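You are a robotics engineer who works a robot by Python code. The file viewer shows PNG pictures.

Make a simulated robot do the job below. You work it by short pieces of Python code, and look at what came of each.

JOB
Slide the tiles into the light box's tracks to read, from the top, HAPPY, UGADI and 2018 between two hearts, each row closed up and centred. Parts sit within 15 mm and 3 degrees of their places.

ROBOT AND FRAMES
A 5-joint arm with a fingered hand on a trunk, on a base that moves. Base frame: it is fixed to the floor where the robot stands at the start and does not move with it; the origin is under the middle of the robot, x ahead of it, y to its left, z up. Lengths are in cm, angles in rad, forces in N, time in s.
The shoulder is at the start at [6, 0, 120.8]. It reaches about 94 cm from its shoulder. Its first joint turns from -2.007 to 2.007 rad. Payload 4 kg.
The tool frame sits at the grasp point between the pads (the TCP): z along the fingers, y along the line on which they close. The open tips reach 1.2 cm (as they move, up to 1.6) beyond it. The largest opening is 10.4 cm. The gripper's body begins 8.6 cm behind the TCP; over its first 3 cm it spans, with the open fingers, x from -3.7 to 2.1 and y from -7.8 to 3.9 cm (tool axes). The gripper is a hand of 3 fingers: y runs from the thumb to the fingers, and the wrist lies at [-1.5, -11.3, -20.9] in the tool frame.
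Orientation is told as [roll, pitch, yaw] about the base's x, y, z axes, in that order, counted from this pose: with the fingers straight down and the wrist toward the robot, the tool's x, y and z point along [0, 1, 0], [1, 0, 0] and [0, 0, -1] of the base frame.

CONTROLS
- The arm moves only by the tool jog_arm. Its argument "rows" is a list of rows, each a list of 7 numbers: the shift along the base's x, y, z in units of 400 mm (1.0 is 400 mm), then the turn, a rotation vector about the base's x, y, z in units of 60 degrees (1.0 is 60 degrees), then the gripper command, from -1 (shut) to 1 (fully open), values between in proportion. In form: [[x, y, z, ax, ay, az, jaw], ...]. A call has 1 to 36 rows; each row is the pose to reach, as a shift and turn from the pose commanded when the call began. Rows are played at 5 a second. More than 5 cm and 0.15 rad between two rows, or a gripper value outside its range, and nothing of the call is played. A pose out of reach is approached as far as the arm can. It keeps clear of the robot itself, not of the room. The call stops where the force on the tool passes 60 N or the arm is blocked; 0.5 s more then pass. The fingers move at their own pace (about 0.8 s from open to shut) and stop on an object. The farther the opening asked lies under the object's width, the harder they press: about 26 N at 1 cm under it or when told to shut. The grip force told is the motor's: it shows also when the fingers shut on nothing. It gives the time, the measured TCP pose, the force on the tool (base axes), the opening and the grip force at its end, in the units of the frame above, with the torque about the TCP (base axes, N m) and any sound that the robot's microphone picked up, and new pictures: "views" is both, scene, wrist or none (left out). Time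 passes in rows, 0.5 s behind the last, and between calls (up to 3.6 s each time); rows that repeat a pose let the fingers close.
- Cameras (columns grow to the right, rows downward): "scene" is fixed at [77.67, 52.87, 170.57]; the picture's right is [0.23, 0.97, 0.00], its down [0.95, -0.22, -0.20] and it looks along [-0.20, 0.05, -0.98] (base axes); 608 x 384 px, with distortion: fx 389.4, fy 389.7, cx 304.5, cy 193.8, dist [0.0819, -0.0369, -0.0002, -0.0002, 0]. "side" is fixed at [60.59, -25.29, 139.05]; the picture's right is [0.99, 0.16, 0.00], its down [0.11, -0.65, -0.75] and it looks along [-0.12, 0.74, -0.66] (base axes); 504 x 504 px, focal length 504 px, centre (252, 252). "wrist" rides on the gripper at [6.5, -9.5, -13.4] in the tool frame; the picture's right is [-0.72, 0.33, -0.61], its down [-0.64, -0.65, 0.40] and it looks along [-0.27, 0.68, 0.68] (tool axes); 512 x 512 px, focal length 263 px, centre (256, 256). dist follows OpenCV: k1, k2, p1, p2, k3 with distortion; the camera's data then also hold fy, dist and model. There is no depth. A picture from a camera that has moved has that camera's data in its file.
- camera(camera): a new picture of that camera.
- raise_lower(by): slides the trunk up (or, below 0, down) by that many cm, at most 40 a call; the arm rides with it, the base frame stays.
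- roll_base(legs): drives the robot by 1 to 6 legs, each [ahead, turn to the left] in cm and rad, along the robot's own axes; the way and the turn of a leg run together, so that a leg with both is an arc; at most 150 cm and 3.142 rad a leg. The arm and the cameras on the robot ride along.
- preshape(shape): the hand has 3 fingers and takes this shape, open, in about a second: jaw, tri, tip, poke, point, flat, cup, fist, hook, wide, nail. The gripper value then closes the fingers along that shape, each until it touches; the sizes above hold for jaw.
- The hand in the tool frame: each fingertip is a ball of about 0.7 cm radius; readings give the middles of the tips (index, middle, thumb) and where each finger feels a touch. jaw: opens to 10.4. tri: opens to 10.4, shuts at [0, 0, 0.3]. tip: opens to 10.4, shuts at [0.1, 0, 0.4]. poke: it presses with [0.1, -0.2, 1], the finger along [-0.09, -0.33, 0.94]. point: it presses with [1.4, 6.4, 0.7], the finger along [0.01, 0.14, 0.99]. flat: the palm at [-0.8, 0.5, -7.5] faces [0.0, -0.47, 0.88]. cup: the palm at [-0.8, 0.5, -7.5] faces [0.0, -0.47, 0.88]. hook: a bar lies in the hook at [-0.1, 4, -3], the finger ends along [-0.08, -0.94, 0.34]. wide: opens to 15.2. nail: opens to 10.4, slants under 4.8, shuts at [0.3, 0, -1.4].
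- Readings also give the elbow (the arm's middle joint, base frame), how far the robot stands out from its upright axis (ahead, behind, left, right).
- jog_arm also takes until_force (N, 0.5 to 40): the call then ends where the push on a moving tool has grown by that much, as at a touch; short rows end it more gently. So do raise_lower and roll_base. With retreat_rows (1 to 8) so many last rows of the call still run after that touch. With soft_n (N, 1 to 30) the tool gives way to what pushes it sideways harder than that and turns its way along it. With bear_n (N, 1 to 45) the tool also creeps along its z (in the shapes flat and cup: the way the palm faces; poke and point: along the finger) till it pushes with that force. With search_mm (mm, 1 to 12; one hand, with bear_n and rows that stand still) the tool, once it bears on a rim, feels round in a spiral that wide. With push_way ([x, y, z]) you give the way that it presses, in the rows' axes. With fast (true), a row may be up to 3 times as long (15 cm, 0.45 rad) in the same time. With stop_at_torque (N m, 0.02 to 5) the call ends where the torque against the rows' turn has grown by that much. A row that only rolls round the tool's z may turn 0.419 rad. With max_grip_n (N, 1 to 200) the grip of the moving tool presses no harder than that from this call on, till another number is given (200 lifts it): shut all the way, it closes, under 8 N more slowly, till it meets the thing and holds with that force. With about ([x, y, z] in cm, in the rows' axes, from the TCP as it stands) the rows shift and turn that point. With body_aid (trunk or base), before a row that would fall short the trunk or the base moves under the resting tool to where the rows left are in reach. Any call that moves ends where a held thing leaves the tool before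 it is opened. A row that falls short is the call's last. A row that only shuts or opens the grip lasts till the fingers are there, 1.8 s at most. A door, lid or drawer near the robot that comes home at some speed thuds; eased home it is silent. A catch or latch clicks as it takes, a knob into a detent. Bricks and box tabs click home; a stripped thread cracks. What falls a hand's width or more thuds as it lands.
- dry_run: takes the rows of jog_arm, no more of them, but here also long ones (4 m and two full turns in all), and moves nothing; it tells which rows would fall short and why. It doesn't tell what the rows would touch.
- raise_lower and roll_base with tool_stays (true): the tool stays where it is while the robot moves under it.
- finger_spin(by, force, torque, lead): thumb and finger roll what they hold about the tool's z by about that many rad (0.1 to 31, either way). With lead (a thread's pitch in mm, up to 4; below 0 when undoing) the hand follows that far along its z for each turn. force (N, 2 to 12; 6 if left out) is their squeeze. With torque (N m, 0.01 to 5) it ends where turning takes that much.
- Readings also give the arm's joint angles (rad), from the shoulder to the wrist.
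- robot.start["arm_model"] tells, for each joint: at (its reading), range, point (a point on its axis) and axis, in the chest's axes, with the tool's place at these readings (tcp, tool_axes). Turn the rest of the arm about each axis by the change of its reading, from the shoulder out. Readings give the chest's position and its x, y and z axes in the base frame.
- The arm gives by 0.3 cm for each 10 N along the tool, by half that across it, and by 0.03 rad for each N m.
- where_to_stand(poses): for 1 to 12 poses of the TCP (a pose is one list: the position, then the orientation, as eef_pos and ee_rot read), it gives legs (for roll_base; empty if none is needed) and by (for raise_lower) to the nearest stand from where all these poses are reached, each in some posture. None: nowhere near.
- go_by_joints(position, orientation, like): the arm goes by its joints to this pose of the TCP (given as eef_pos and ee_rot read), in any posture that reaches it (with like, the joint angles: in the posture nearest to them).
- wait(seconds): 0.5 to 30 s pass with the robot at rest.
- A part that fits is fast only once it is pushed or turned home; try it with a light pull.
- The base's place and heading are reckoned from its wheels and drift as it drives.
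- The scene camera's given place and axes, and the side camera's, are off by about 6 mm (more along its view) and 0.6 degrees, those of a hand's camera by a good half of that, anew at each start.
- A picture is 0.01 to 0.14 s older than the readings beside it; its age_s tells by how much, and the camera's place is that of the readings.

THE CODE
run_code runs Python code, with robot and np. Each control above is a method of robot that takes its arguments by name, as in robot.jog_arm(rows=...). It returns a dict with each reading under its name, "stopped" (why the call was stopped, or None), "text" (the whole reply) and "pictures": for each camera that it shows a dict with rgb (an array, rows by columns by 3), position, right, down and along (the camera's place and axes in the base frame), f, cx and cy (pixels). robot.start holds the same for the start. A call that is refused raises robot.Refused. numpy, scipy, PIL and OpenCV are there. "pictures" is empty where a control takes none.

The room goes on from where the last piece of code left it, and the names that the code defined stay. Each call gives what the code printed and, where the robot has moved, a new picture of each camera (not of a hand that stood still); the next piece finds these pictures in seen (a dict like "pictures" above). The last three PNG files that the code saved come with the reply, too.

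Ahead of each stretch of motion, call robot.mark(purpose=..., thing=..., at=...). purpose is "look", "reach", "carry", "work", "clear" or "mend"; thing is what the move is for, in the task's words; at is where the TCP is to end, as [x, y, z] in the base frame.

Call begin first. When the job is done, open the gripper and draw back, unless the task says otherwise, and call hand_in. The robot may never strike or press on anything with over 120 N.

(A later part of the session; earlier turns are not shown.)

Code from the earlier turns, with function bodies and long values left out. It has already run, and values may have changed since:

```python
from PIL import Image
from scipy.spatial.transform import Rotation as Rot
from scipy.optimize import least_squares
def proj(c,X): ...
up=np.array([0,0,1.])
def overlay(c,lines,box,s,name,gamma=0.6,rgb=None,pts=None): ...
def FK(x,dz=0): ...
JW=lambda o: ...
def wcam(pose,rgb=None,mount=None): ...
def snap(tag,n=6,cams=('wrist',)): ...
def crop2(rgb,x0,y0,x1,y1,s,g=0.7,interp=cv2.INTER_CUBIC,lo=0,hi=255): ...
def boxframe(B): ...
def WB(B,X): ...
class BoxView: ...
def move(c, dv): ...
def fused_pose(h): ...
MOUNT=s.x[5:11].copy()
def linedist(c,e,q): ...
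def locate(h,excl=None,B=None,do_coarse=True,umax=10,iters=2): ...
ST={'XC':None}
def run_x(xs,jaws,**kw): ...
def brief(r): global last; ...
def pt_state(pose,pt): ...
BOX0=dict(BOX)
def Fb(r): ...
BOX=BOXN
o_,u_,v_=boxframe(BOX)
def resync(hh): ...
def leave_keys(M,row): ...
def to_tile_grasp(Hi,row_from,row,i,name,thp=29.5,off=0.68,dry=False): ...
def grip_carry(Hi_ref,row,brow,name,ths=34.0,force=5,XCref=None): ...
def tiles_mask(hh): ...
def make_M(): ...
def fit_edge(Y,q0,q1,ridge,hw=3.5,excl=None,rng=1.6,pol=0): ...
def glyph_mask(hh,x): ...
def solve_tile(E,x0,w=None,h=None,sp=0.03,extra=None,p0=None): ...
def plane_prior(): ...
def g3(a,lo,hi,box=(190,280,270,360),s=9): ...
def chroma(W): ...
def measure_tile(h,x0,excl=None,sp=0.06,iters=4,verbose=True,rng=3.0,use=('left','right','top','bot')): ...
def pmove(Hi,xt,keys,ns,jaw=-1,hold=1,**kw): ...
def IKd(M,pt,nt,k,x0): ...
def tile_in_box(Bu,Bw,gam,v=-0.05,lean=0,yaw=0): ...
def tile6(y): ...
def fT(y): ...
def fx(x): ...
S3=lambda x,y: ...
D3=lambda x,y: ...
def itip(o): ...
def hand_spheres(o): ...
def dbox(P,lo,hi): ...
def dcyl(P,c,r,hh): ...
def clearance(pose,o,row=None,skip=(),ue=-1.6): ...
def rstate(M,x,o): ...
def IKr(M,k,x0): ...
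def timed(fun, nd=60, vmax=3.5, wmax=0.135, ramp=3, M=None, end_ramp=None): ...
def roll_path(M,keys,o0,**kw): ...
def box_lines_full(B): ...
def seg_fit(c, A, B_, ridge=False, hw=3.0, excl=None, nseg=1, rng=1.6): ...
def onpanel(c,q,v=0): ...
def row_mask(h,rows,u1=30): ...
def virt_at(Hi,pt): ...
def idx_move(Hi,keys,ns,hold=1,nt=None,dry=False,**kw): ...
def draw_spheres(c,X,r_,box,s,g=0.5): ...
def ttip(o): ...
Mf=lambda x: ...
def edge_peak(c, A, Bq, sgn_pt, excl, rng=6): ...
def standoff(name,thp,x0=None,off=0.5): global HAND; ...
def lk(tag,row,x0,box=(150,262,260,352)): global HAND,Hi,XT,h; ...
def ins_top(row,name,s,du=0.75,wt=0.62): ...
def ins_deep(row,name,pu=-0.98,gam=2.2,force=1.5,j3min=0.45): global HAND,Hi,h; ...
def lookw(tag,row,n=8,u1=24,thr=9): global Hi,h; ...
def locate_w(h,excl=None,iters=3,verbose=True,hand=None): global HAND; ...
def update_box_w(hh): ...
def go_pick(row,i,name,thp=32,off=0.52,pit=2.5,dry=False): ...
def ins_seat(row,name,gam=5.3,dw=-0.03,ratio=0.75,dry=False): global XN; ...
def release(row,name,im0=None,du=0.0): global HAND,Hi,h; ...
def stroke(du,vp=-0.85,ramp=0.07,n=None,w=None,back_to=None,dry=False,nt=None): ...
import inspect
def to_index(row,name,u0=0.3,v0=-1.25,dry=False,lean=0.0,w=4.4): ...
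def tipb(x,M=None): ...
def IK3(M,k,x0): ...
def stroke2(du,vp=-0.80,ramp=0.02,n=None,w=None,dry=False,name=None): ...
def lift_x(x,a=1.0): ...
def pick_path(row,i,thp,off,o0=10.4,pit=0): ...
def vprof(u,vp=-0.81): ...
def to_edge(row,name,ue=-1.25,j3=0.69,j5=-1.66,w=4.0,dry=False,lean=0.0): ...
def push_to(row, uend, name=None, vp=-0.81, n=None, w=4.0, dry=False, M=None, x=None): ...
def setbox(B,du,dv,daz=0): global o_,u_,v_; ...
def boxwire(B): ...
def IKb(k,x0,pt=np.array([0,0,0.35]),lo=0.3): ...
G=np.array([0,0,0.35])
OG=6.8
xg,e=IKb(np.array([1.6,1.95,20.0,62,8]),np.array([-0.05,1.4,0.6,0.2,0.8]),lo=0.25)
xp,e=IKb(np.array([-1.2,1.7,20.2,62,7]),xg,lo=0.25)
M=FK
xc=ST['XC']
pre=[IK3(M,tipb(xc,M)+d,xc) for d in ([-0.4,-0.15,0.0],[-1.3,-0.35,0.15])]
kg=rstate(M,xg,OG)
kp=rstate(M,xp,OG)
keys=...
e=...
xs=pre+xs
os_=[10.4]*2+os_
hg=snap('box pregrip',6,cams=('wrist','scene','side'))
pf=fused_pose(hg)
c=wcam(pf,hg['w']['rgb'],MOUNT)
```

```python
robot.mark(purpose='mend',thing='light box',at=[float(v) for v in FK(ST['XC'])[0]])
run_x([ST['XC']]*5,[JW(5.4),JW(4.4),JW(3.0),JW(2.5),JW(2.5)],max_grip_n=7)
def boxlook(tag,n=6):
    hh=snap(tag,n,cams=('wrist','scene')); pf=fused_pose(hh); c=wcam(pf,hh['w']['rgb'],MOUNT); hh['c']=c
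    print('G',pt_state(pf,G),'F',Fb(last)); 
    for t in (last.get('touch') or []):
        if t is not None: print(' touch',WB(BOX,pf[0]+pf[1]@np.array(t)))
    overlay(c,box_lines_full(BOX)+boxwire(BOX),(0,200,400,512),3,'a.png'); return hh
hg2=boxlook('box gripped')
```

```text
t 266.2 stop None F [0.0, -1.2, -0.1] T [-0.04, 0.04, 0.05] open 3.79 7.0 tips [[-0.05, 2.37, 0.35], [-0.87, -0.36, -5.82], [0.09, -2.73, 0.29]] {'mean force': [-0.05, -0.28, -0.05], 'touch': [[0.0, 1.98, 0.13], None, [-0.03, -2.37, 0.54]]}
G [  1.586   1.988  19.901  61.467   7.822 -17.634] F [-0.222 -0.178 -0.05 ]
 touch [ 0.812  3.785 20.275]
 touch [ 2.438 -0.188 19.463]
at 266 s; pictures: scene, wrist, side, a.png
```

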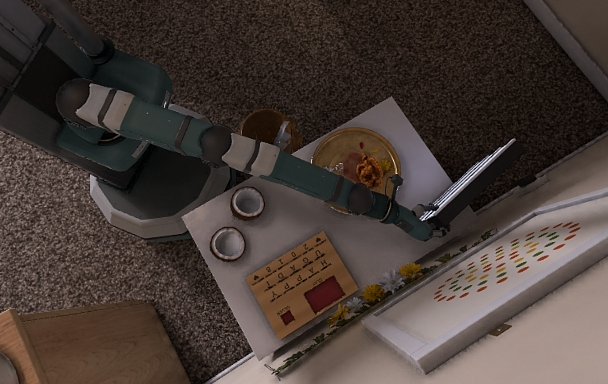

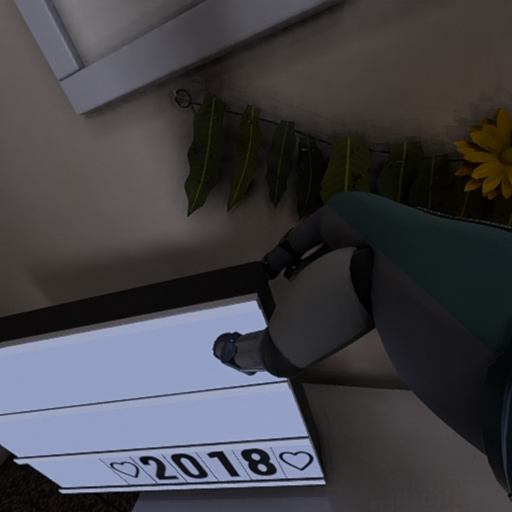

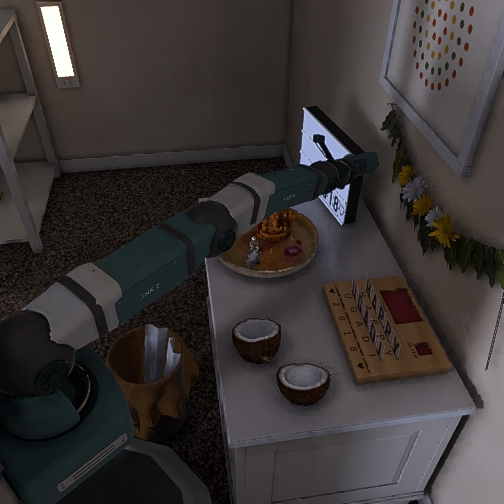

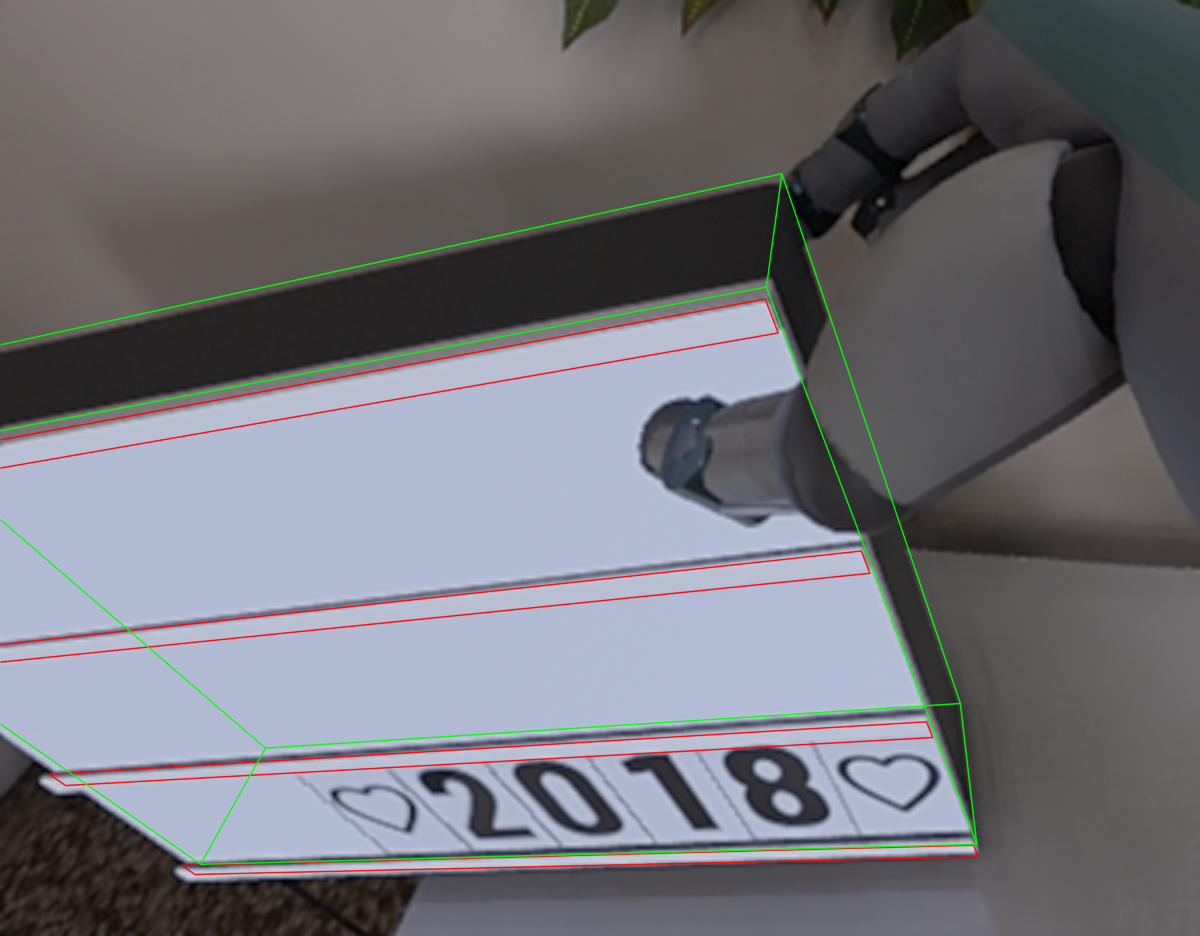

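```python
k0=pt_state(FK(ST['XC']),G)[:5]; KP0=k0.copy(); print(k0)
def pull_rows(ka,kb,n,lift=None):
    x=ST['XC']; xs=[]; f=(1-np.cos(np.arange(1,n+1)/n*np.pi))/2
    for j,a in enumerate(f):
        k=ka+(kb-ka)*a
        if lift is not None: k[2]=lift[j]
        x,e=IKb(k,x,lo=0.25); assert e<0.01; xs.append(x)
    return xs
kb=k0+[-2.0,-0.45,0.25,-1.8,0]
xs=pull_rows(k0,kb,7,lift=k0[2]+np.array([0.08,0.18,0.25,0.25,0.25,0.25,0.25]))
robot.mark(purpose='mend',thing='light box',at=[float(v) for v in FK(ST['XC'])[0]-6.4*u_-1.4*v_])
run_x(xs+xs[-1:],JW(2.3),max_grip_n=13)
BOXM=dict(BOX); setbox(BOXM,-2.0,-0.3,-0.5); hg3=boxlook('box pulled 1')
```

```text
[ 1.6   1.95 20.   62.    8.  ]
t 268.5 stop None F [0.0, 0.9, -2.7] T [-0.04, 0.03, -0.06] open 3.69 13.1 tips [[-0.05, 2.37, 0.35], [-0.96, -0.3, -5.92], [-0.02, -2.63, 0.3]] {'touch': [[-0.03, 1.97, 0.25], None, [0.02, -2.13, 0.39]]}
G [  1.465   1.847  20.233  59.548   8.086 -17.467] F [ 0.794  0.425 -2.7  ]
 touch [ 0.784  3.673 20.534]
 touch [ 2.14  -0.151 19.93 ]
at 269 s; pictures: scene, wrist, side, a.png
```

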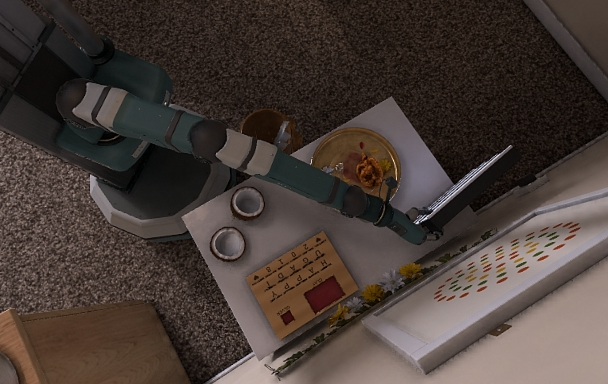

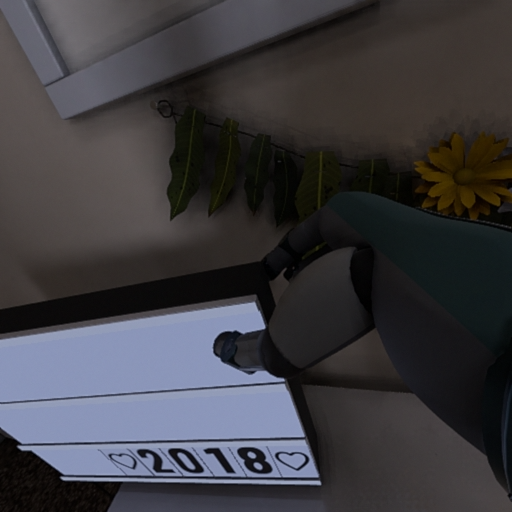

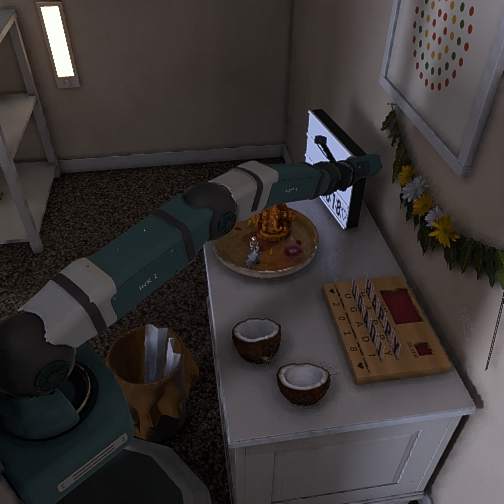

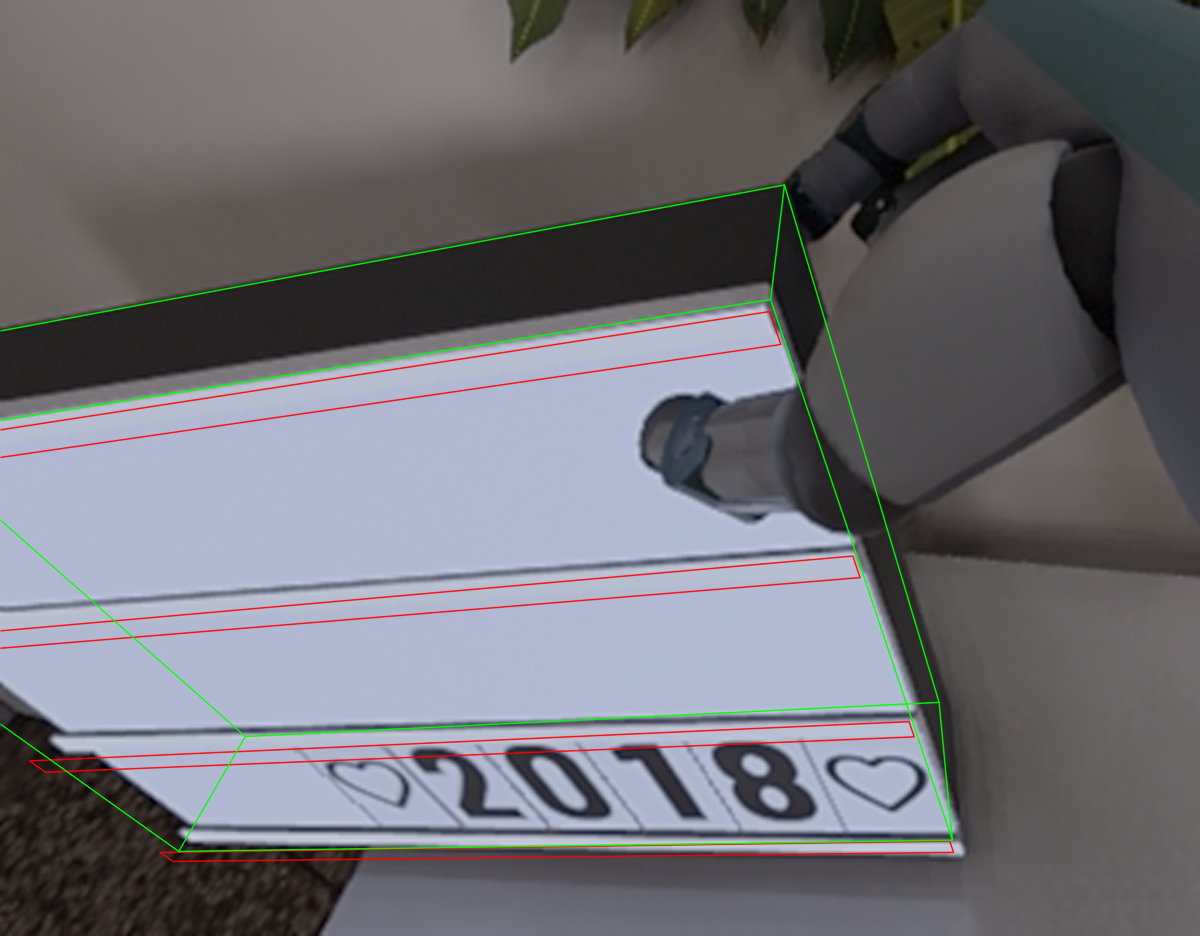

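```python
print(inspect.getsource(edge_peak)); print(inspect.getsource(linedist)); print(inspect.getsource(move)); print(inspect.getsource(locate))
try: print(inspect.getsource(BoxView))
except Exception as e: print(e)
def fit_pts(c,pts,B):
    # box pose change (shift in box axes, rotation about its right bottom corner)
    o,u,v=boxframe(B); Mb=np.stack([u,v,up],1)
    def X(y,P_): return o+Mb@(y[:3]+Rot.from_rotvec(y[3:]).apply(P_))
    s=least_squares(lambda y:np.r_[np.concatenate([proj(c,X(y,np.array(P_,float)))[0]-q for P_,q in pts]),y[:3]*0.2,y[3:]*2],np.zeros(6)); return s.x[:3],np.degrees(s.x[3:]),s.fun[:2*len(pts)]
f3=lambda x,y:np.array([x/3,200+y/3])
print(fit_pts(hg3['c'],[((0,0,22.3),f3(770,286)),((0,-.31,0),f3(965,856)),((30,-.31,0),f3(185,844)),((30,-.31,7.96),f3(50,738))],BOX))
print(fit_pts(hg2['c'],[((0,0,22.3),f3(771,281)),((0,-.31,0),f3(977,855)),((30,-.31,0),f3(186,881)),((30,-.31,7.96),f3(41,775))],BOXM))
```

```text
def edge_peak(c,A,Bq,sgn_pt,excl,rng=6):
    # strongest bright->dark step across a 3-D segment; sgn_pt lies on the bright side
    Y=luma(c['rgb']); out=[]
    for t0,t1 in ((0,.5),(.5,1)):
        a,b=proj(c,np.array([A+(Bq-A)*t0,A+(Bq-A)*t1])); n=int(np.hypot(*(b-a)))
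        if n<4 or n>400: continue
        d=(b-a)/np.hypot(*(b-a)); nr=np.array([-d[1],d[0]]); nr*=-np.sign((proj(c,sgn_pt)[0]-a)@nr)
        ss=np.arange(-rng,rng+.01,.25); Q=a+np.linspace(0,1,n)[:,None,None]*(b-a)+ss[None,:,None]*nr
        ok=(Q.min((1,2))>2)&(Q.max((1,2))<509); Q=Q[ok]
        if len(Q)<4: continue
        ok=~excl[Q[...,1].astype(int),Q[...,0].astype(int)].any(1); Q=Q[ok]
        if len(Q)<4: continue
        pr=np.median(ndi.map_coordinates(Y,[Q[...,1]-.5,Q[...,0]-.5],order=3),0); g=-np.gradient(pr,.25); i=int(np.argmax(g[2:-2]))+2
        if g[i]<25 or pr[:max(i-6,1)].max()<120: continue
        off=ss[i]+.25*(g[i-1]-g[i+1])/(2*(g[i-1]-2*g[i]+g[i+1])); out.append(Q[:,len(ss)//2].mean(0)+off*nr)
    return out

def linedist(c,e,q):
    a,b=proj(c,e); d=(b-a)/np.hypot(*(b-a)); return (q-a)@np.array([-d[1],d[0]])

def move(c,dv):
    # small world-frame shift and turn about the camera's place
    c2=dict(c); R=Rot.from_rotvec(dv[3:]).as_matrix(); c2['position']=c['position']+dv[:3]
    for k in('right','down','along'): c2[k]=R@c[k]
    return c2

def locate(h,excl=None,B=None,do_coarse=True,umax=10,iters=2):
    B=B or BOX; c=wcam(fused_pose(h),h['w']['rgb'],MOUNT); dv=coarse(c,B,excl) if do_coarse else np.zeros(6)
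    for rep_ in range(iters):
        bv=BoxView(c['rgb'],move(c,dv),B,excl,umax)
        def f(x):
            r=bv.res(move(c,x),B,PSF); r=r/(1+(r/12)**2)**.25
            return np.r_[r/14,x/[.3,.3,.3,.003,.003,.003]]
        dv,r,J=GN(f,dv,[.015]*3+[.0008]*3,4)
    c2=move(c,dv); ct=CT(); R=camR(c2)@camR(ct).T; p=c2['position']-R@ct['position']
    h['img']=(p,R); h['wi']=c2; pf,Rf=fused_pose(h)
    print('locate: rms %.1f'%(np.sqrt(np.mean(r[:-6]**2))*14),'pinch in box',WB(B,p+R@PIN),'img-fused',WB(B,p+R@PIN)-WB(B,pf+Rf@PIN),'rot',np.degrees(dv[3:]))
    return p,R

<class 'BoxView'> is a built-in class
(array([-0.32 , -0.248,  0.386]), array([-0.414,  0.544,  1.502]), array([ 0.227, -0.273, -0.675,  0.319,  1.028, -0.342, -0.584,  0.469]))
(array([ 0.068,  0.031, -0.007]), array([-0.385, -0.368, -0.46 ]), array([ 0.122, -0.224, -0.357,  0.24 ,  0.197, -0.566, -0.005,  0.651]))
at 269 s; pictures: none, as the robot has not moved
```

```python
B_g=dict(BOX); setbox(B_g,-0.25,-0.2,-1.6); print(WB(BOX0,o_),np.degrees(BOX['az']))
ka=pt_state(FK(ST['XC']),G)[:5]; print(ka,pt_state(FK(ST['XC']),G)[5])
for th in (56,52,48):
    kb=ka+[-4.1,-0.1,0,0,0]; kb[3]=th; x,e=IKb(kb,ST['XC']); print(th,x,pt_state(FK(x),G),[c_ for c_ in clearance(FK(x),4.0) if c_[1] not in('panel','lips')][:3])
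```

```text
[4.085 1.23  0.   ] 26.545909499954117
[ 1.92   1.933 20.25  60.2    8.   ] -16.025894507000338
56 [-0.015  1.177  0.865 -0.105  1.075] [ -2.18    1.833  20.25   56.      8.    -16.66 ] [(1.55, 'flower', 'body'), (1.6, 'leaves', 'mPIP'), (14.42, 'ganesha', 'tIP')]
52 [-0.015  1.181  0.819 -0.015  1.021] [ -2.18    1.833  20.25   52.      8.    -14.915] [(1.52, 'flower', 'body'), (1.52, 'leaves', 'mPIP'), (14.54, 'ganesha', 'tIP')]
48 [-0.016  1.193  0.761  0.078  0.965] [ -2.18    1.833  20.25   48.      8.    -12.96 ] [(1.43, 'leaves', 'mPIP'), (1.57, 'flower', 'body'), (14.65, 'ganesha', 'tIP')]
at 269 s; pictures: none, as the robot has not moved
```

```python
kb=ka+[-4.0,-0.2,0,0,0]; kb[3]=50
xs=pull_rows(ka,kb,10)
run_x(xs+xs[-1:],JW(2.3),max_grip_n=11)
B_g=dict(BOX); setbox(B_g,-4.0,-0.2,0); hg4=boxlook('box pulled 2')
```

```text
t 270.8 stop None F [0.7, -0.6, -3.2] T [0.03, 0.02, -0.01] open 3.41 11.1 tips [[-0.05, 2.42, 0.44], [-0.96, -0.3, -5.92], [-0.02, -2.63, 0.3]] {'touch': [[-0.14, 2.03, 0.31], None, [0.06, -2.19, 0.47]]}
G [  1.855   2.065  20.231  49.75    7.801 -13.842] F [-0.85   0.358 -3.2  ]
 touch [ 1.254  4.    20.427]
 touch [ 2.5   -0.006 19.903]
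at 271 s; pictures: scene, wrist, side, a.png
```

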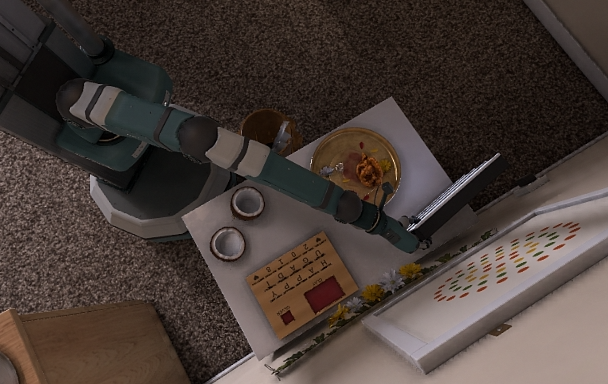

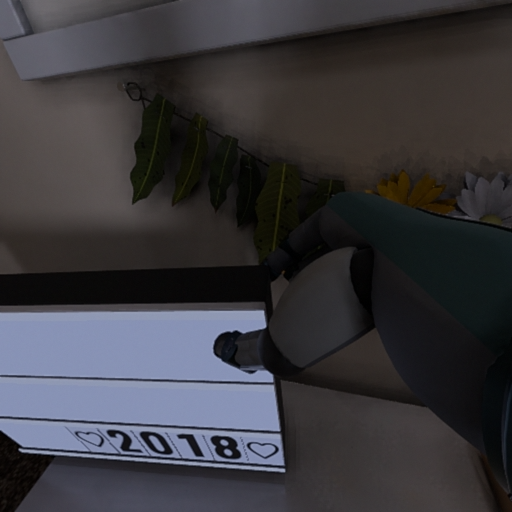

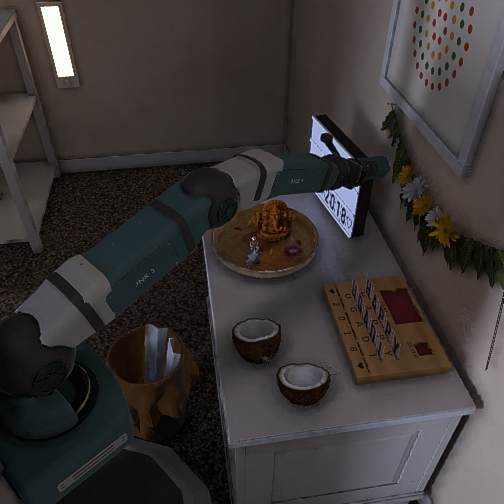

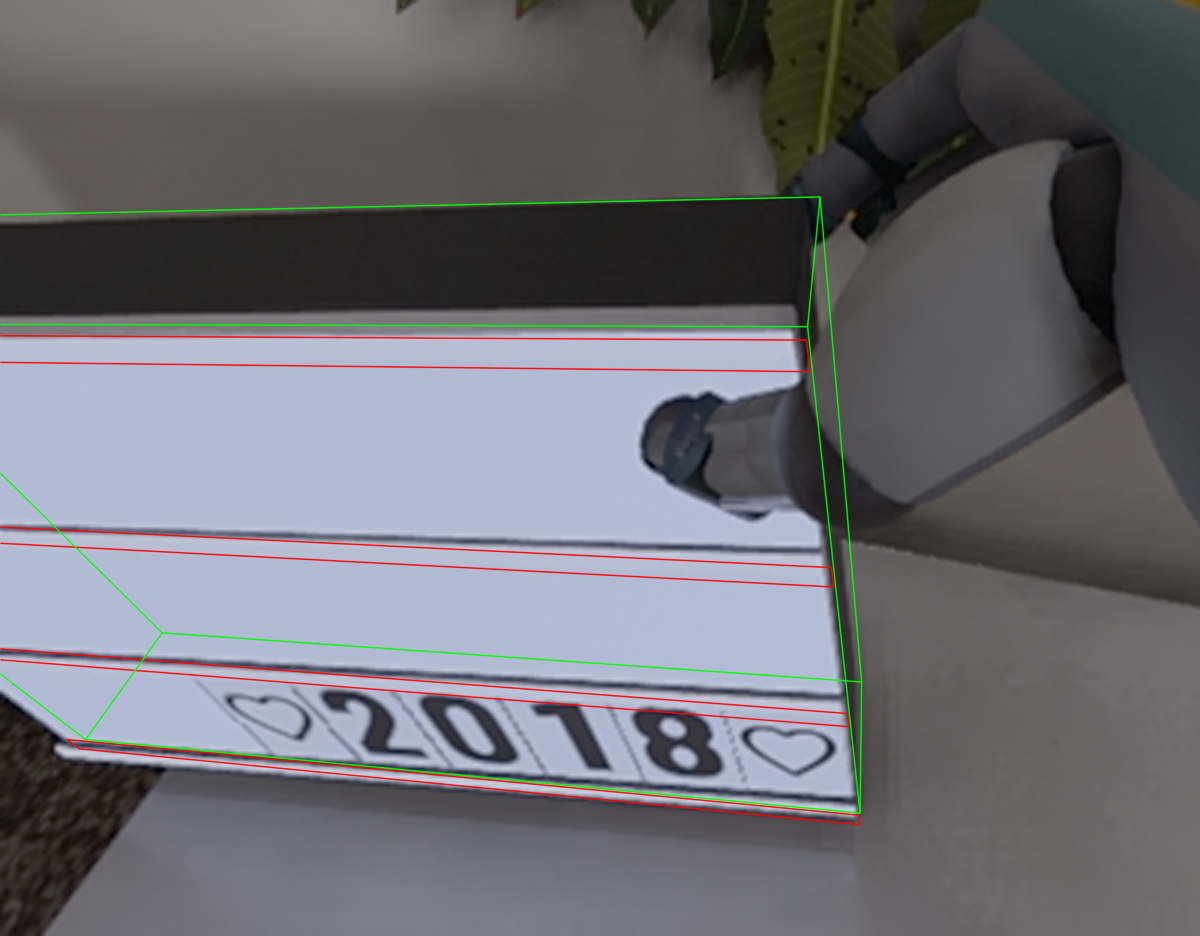

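```python
ka=pt_state(FK(ST['XC']),G)[:5]; kb=ka+[0,-0.05,-0.29,0,0]; xs=pull_rows(ka,kb,4)
run_x(xs+xs[-1:]*3,[JW(2.3)]*4+[JW(3.8),JW(4.9),JW(6.0)],max_grip_n=3)
hg5=boxlook('box released',10)
Image.fromarray(crop2(hg5['cams']['scene']['rgb'],360,120,540,290,6,0.6)).save('b.png')
```

```text
t 273.0 stop None F [0.5, -0.2, -0.4] T [-0.01, -0.01, 0.0] open 6.0 0.1 tips [[-0.01, 3.72, 0.45], [-0.87, -0.45, -4.79], [0.0, -3.84, 0.34]] {'mean force': [0.41, -0.39, 0.0]}
G [  1.84    1.856  19.955  49.714   7.803 -13.826] F [-0.532  0.192  0.   ]
at 273 s; pictures: scene, wrist, side, a.png, b.png
```

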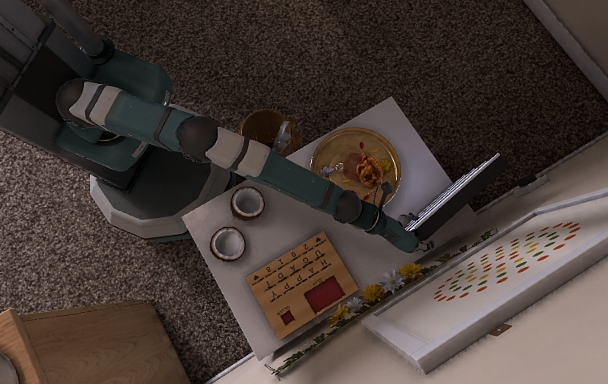

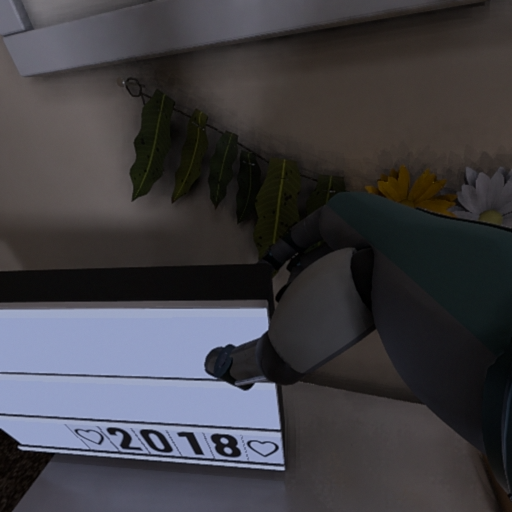

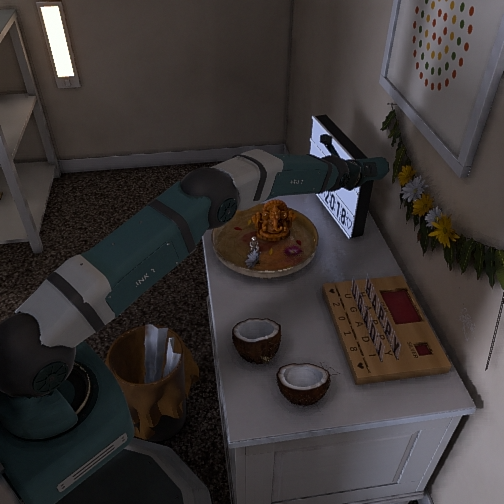

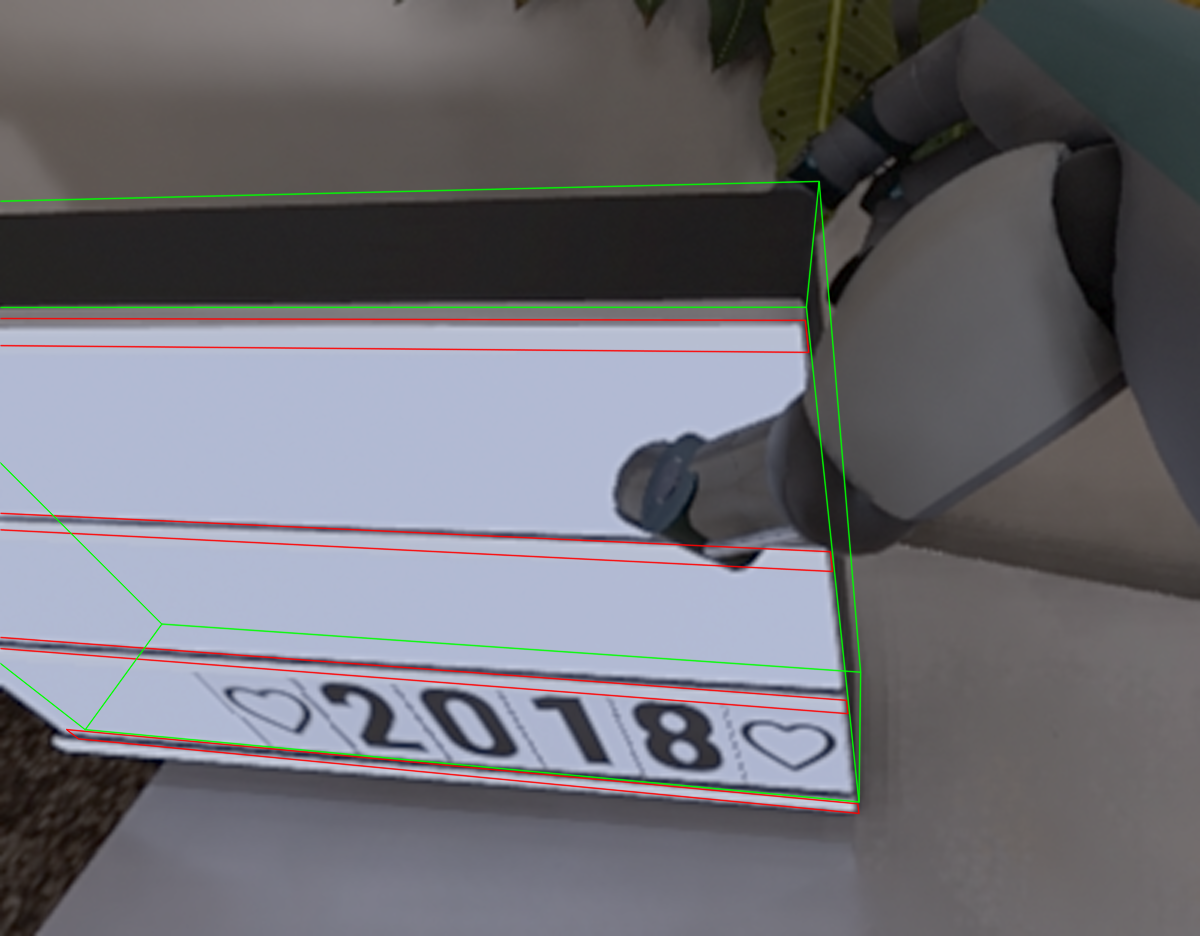

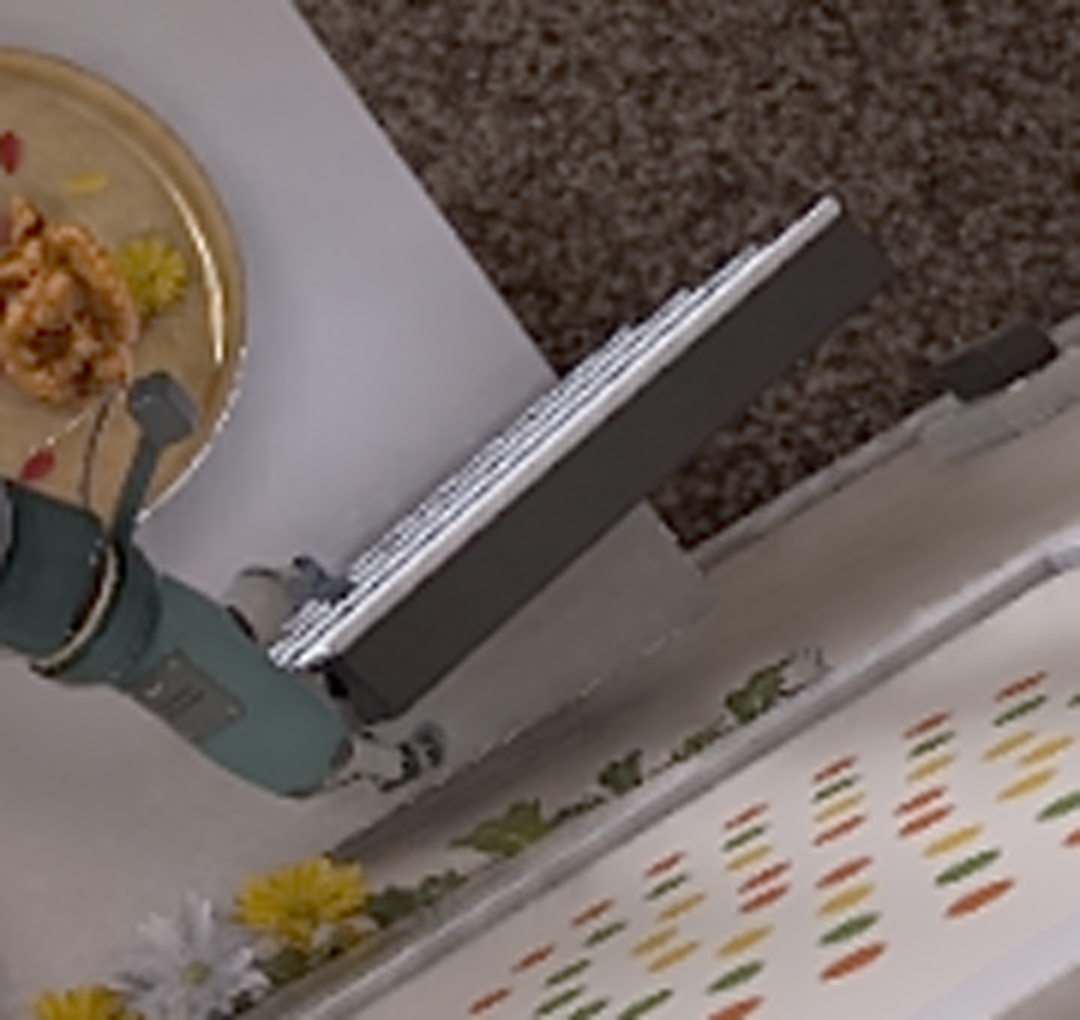

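```python
r3=fit_pts(hg5['c'],[((0,0,22.3),f3(803,301)),((0,-.31,0),f3(858,812)),((30,-.31,0),f3(62,752))],BOX); print(r3)
B_g=dict(BOX); setbox(B_g,0.03,0.08,1.4); print(WB(BOX0,o_),np.degrees(BOX['az']))
overlay(hg5['c'],box_lines_full(BOX)+boxwire(BOX),(0,200,400,512),3,'a.png')
M=FK; xc=ST['XC']; k0=rstate(M,xc,6.0); print(k0)
xd=IK3(M,np.array([0.45,-1.5,4.1]),np.array([-0.05,1.3,0.80,0.3,-1.66])); kd=rstate(M,xd,10.4); print(xd,kd,M(xd)[1].T@v_)
xe=IK3(M,np.array([5.6,-0.85,4.1]),xd); print(xe,M(xe)[1].T@v_,clearance(M(xe),10.4,skip=[('panel','itip')])[:4])
Jf=lambda f:k0[4]+(kd[4]-k0[4])*f; Ff=lambda f:k0[3]+(kd[3]-k0[3])*f
keys=[(-0.8,k0[1]+0.1,k0[2]-0.7,Ff(0),Jf(0.0),6.2),(-2.4,4.7,18.2,Ff(.1),Jf(.06),6.2),(-3.2,1.2,13.5,Ff(.4),Jf(.35),7),(-2.4,-1.9,8.2,Ff(.75),Jf(.68),9.2),(-0.5,-2.3,5.2,Ff(.95),Jf(.92),10.4),kd]
xs,os_=roll_path(M,keys,6.0,ramp=4,end_ramp=4); print(len(xs))
for x,o_r in zip(xs,os_): p,R=M(x); print(WB(BOX,p+R@itip(o_r)).round(1),WB(BOX,p+R@ttip(o_r)).round(1),round(o_r,1),x.round(2),clearance(M(x),o_r)[:3])
```

```text
(array([ 0.019, -0.058,  0.299]), array([ 0.262,  0.016, -0.931]), array([ 0.001, -0.   , -0.003,  0.   ,  0.002,  0.001]))
[0.114 1.127 0.   ] 27.945909499954116
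[ 0.869  5.385 20.512 25.128 56.914  6.   ]
[-0.057  1.281  0.8    0.272 -1.66 ] [  0.45   -1.5     4.1    44.841 -95.111  10.4  ] [-0.567 -0.065  0.821]
[-0.105  1.347  0.8   -0.007 -1.66 ] [-0.406 -0.028  0.913] [(1.12, 'lips', 'mPIP'), (1.35, 'panel', 'mPIP'), (1.61, 'ganesha', 'body'), (2.68, 'plate', 'iprox')]
24
[ 0.4  5.4 20.4] [ 2.5 -1.7 19.2] 6.1 [-0.01  1.18  0.82  0.01  0.99] [(0.46, 'panel', 'iDIP'), (0.9, 'leaves', 'itip'), (1.43, 'flower', 'body')]
[-0.8  5.5 19.8] [ 1.5 -1.8 18.7] 6.2 [-0.    1.16  0.87 -0.02  0.99] [(0.65, 'leaves', 'itip'), (0.87, 'panel', 'itip'), (1.03, 'flower', 'body')]
[-1.9  5.1 18.9] [ 0.  -2.2 17.4] 6.2 [ 0.01  1.14  0.92 -0.04  0.92] [(0.81, 'leaves', 'itip'), (1.02, 'flower', 'iMCP'), (1.37, 'panel', 'ttip')]
[-2.5  4.5 17.9] [-1.1 -2.8 16.1] 6.2 [ 0.01  1.13  0.95 -0.03  0.8 ] [(1.3, 'leaves', 'itip'), (1.44, 'flower', 'iMCP'), (1.7, 'panel', 'itip')]
[-2.8  3.9 16.9] [-2.1 -3.5 14.7] 6.3 [ 0.01  1.12  0.98 -0.03  0.66] [(1.91, 'leaves', 'itip'), (1.91, 'panel', 'itip'), (2.04, 'flower', 'body')]
[-2.9  3.2 16.1] [-3.  -4.3 13.6] 6.4 [ 0.01  1.11  1.01 -0.03  0.52] [(2.1, 'panel', 'itip'), (2.52, 'leaves', 'itip'), (2.7, 'flower', 'body')]
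[-3.1  2.6 15.3] [-4.  -4.9 12.5] 6.6 [ 0.01  1.1   1.04 -0.03  0.38] [(2.23, 'panel', 'itip'), (3.13, 'leaves', 'itip'), (3.18, 'lips', 'itip')]
[-3.2  1.9 14.5] [-5.  -5.5 11.6] 6.7 [ 0.01  1.09  1.06 -0.03  0.24] [(2.31, 'panel', 'itip'), (2.88, 'lips', 'itip'), (3.72, 'leaves', 'itip')]
[-3.2  1.4 13.7] [-6.  -6.  10.7] 6.9 [ 0.    1.09  1.08 -0.02  0.11] [(2.35, 'panel', 'itip'), (2.68, 'lips', 'itip'), (4.28, 'leaves', 'itip')]
[-3.2  0.8 12.9] [-7.  -6.4  9.9] 7.2 [ 0.    1.09  1.09 -0.02 -0.03] [(2.34, 'panel', 'itip'), (2.46, 'lips', 'iDIP'), (4.84, 'leaves', 'itip')]
[-3.1  0.2 12.1] [-8.  -6.8  9.2] 7.5 [-0.    1.08  1.11 -0.01 -0.17] [(2.28, 'panel', 'itip'), (2.33, 'lips', 'iDIP'), (5.44, 'leaves', 'itip')]
[-3.  -0.4 11.2] [-9.  -7.1  8.6] 7.8 [-0.01  1.08  1.12 -0.   -0.3 ] [(2.19, 'panel', 'itip'), (2.52, 'lips', 'iDIP'), (6.05, 'leaves', 'itip')]
[-2.9 -0.9 10.4] [-9.9 -7.3  8.1] 8.2 [-0.01  1.08  1.13  0.01 -0.44] [(2.16, 'panel', 'itip'), (2.97, 'lips', 'itip'), (6.61, 'leaves', 'itip')]
[-2.7 -1.4  9.5] [-10.8  -7.3   7.8] 8.6 [-0.02  1.09  1.13  0.02 -0.57] [(2.18, 'panel', 'itip'), (2.49, 'lips', 'itip'), (6.28, 'board', 'ttip')]
[-2.5 -1.7  8.7] [-11.6  -7.1   7.6] 9.0 [-0.02  1.09  1.13  0.03 -0.71] [(2.18, 'lips', 'itip'), (2.19, 'panel', 'itip'), (5.7, 'board', 'ttip')]
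[-2.3 -1.9  8. ] [-12.2  -6.5   7.7] 9.3 [-0.02  1.1   1.11  0.06 -0.85] [(2.01, 'lips', 'itip'), (2.15, 'panel', 'itip'), (5.28, 'btiles', 'ttip')]
[-2.  -2.1  7.3] [-12.6  -5.8   7.9] 9.6 [-0.03  1.12  1.09  0.08 -0.98] [(1.86, 'lips', 'itip'), (2.02, 'panel', 'itip'), (5.01, 'btiles', 'ttip')]
[-1.7 -2.2  6.7] [-12.8  -5.1   8.2] 9.9 [-0.03  1.14  1.06  0.11 -1.12] [(1.7, 'lips', 'itip'), (1.84, 'panel', 'itip'), (5.01, 'btiles', 'ttip')]
[-1.2 -2.3  6.1] [-12.6  -4.1   8.6] 10.2 [-0.04  1.16  1.02  0.14 -1.26] [(1.67, 'panel', 'itip'), (1.7, 'lips', 'itip'), (5.36, 'table', 'itip')]
[-0.7 -2.3  5.5] [-12.   -3.2   9. ] 10.4 [-0.05  1.18  0.97  0.17 -1.39] [(1.53, 'panel', 'itip'), (1.91, 'lips', 'itip'), (4.73, 'table', 'itip')]
[-0.3 -2.2  4.9] [-11.3  -2.2   9.3] 10.4 [-0.05  1.21  0.92  0.2  -1.51] [(1.37, 'panel', 'itip'), (2.2, 'lips', 'itip'), (4.15, 'table', 'itip')]
[ 0.1 -1.9  4.5] [-10.6  -1.3   9.5] 10.4 [-0.05  1.25  0.86  0.24 -1.59] [(1.01, 'panel', 'itip'), (1.65, 'lips', 'mPIP'), (3.71, 'table', 'itip')]
[ 0.4 -1.6  4.2] [-10.2  -0.7   9.6] 10.4 [-0.06  1.27  0.82  0.26 -1.64] [(0.74, 'panel', 'itip'), (1.29, 'lips', 'mPIP'), (3.44, 'table', 'itip')]
[ 0.4 -1.5  4.1] [-10.   -0.5   9.6] 10.4 [-0.06  1.28  0.8   0.27 -1.66] [(0.65, 'panel', 'itip'), (1.18, 'lips', 'mPIP'), (3.35, 'table', 'itip')]
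at 273 s; pictures: a.png
```

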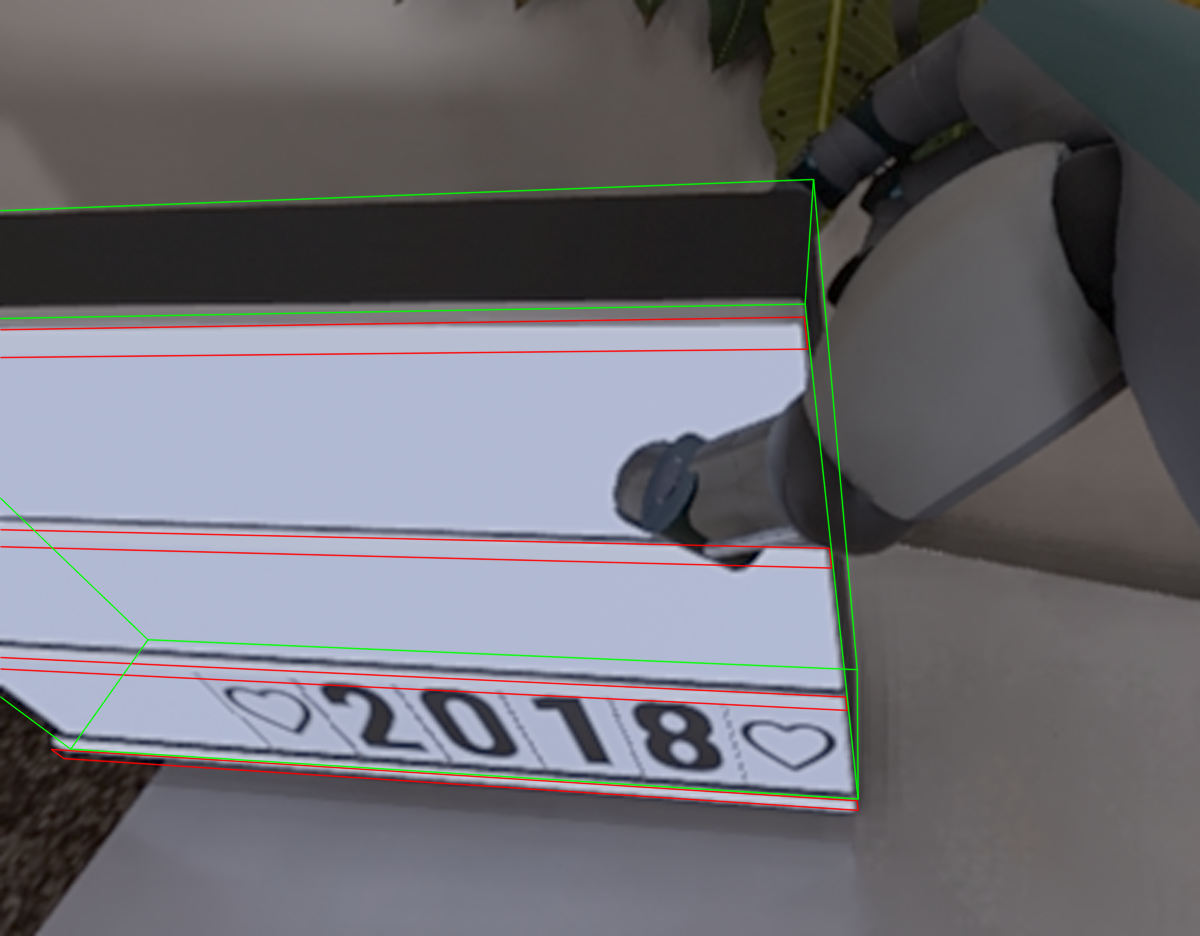

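```python
setbox(B_g,0.03,0.05,0.9); k0=rstate(M,xc,6.0)
xd=IK3(M,np.array([0.45,-1.5,4.1]),np.array([-0.05,1.3,0.75,0.3,-1.66])); kd=rstate(M,xd,10.4)
keys=[(-0.7,k0[1]+0.1,k0[2]-1.3,Ff(0),Jf(0.0),6.2),(-2.2,4.6,17.0,Ff(.1),Jf(.08),6.2),(-3.1,1.2,12.8,Ff(.4),Jf(.37),7),(-2.3,-1.9,8.0,Ff(.75),Jf(.69),9.2),(-0.5,-2.3,5.2,Ff(.95),Jf(.92),10.4),kd]
xs,os_=roll_path(M,keys,6.0,ramp=4,end_ramp=4); print(len(xs),[clearance(M(x),o_r)[0] for x,o_r in zip(xs,os_)])
robot.mark(purpose='reach',thing='right heart',at=[float(v) for v in FK(xs[-1])[0]])
run_x(xs,[JW(o_r) for o_r in os_],max_grip_n=1.5)
h,Hi=lookw('row0 again',0,u1=26); Hi=update_box_w(h); h,Hi=lookw('row0 again',0,u1=26); Hi=update_box_w(h)
```

```text
24 [(0.42, 'panel', 'iDIP'), (0.7, 'leaves', 'itip'), (0.79, 'leaves', 'itip'), (1.22, 'leaves', 'itip'), (1.61, 'panel', 'itip'), (1.85, 'panel', 'itip'), (2.03, 'panel', 'itip'), (2.16, 'panel', 'itip'), (2.23, 'panel', 'itip'), (2.25, 'panel', 'itip'), (2.21, 'panel', 'itip'), (2.11, 'panel', 'itip'), (2.06, 'panel', 'itip'), (2.08, 'panel', 'itip'), (2.08, 'lips', 'itip'), (1.95, 'lips', 'itip'), (1.82, 'lips', 'itip'), (1.69, 'lips', 'itip'), (1.66, 'panel', 'itip'), (1.53, 'panel', 'itip'), (1.37, 'panel', 'itip'), (1.01, 'panel', 'itip'), (0.74, 'panel', 'itip'), (0.65, 'panel', 'itip')]
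t 278.3 stop None F [-0.6, 0.5, -0.5] T [0.06, 0.0, 0.03] open 9.98 0.2 tips [[0.03, 5.53, 0.27], [-0.87, -0.37, -4.65], [-0.04, -5.88, 0.16]] {}
locate_w: tip [ 0.445 -1.487  4.061] (edges only -1.5 ) img-fused [-0.051  0.044  0.011] dz -0.04 rot [ 0.119 -0.186 -0.03 ] rms 5.4 n 11
edges [(3.51, 31.9)] F [ 0.72  -0.302 -0.5  ] touch None
box now: shift [0.237 1.077] az 26.93
locate_w: tip [ 0.445 -1.488  4.066] (edges only -1.48 ) img-fused [0.087 0.029 0.015] dz -0.03 rot [ 0.102 -0.174 -0.557] rms 5.4 n 11
edges [(3.51, 31.5)] F [ 0.717 -0.309 -0.5  ] touch None
box now: shift [0.237 1.077] az 26.93
at 278 s; pictures: scene, wrist, side, b.png
```

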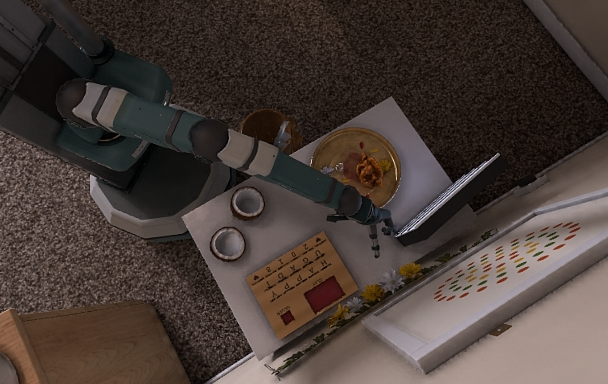

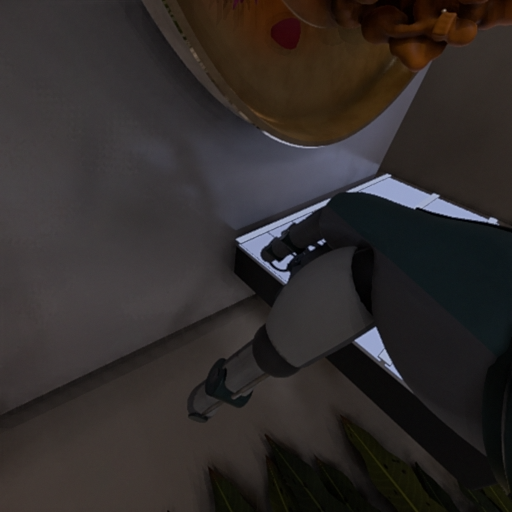

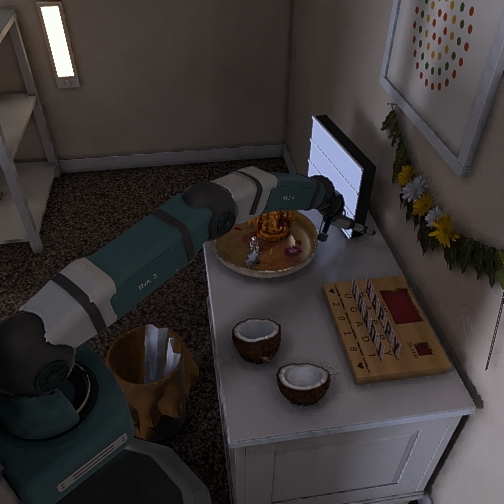

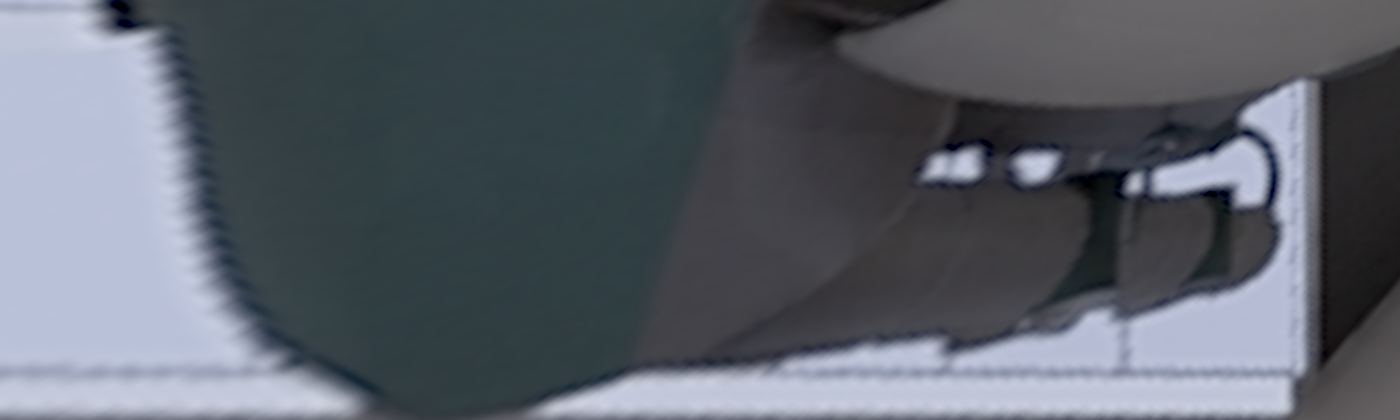

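```python
stroke2(4.65,vp=-0.84,ramp=0.02,name='bottom row',n=7)
h,Hi=lookw('row0 centre',0,u1=28)
```

```text
10 rows, end [-0.1    1.354  0.75   0.088 -1.66 ] n [-0.433 -0.048  0.9  ] [(0.95, 'lips', 'mPIP'), (1.18, 'panel', 'mPIP'), (1.88, 'ganesha', 'body'), (2.96, 'plate', 'iprox')]
t 280.7 stop None F [0.4, 0.1, 0.2] T [-0.02, 0.03, 0.01] open 9.51 0.0 tips [[-0.03, 5.84, 0.18], [-0.87, -0.37, -4.65], [-0.04, -5.88, 0.16]] {}
locate_w: tip [ 5.032 -0.9    4.023] (edges only -0.99 ) img-fused [-0.014 -0.042 -0.108] dz -0.17 rot [ 0.126 -0.186 -0.843] rms 5.7 n 13
edges [(2.63, 14.2), (6.05, 25.0), (9.49, 25.4), (10.41, 9.5), (12.95, 20.5), (16.41, 16.1), (19.89, 14.7)] F [-0.092  0.402  0.2  ] touch None
at 281 s; pictures: scene, wrist, side, b.png
```

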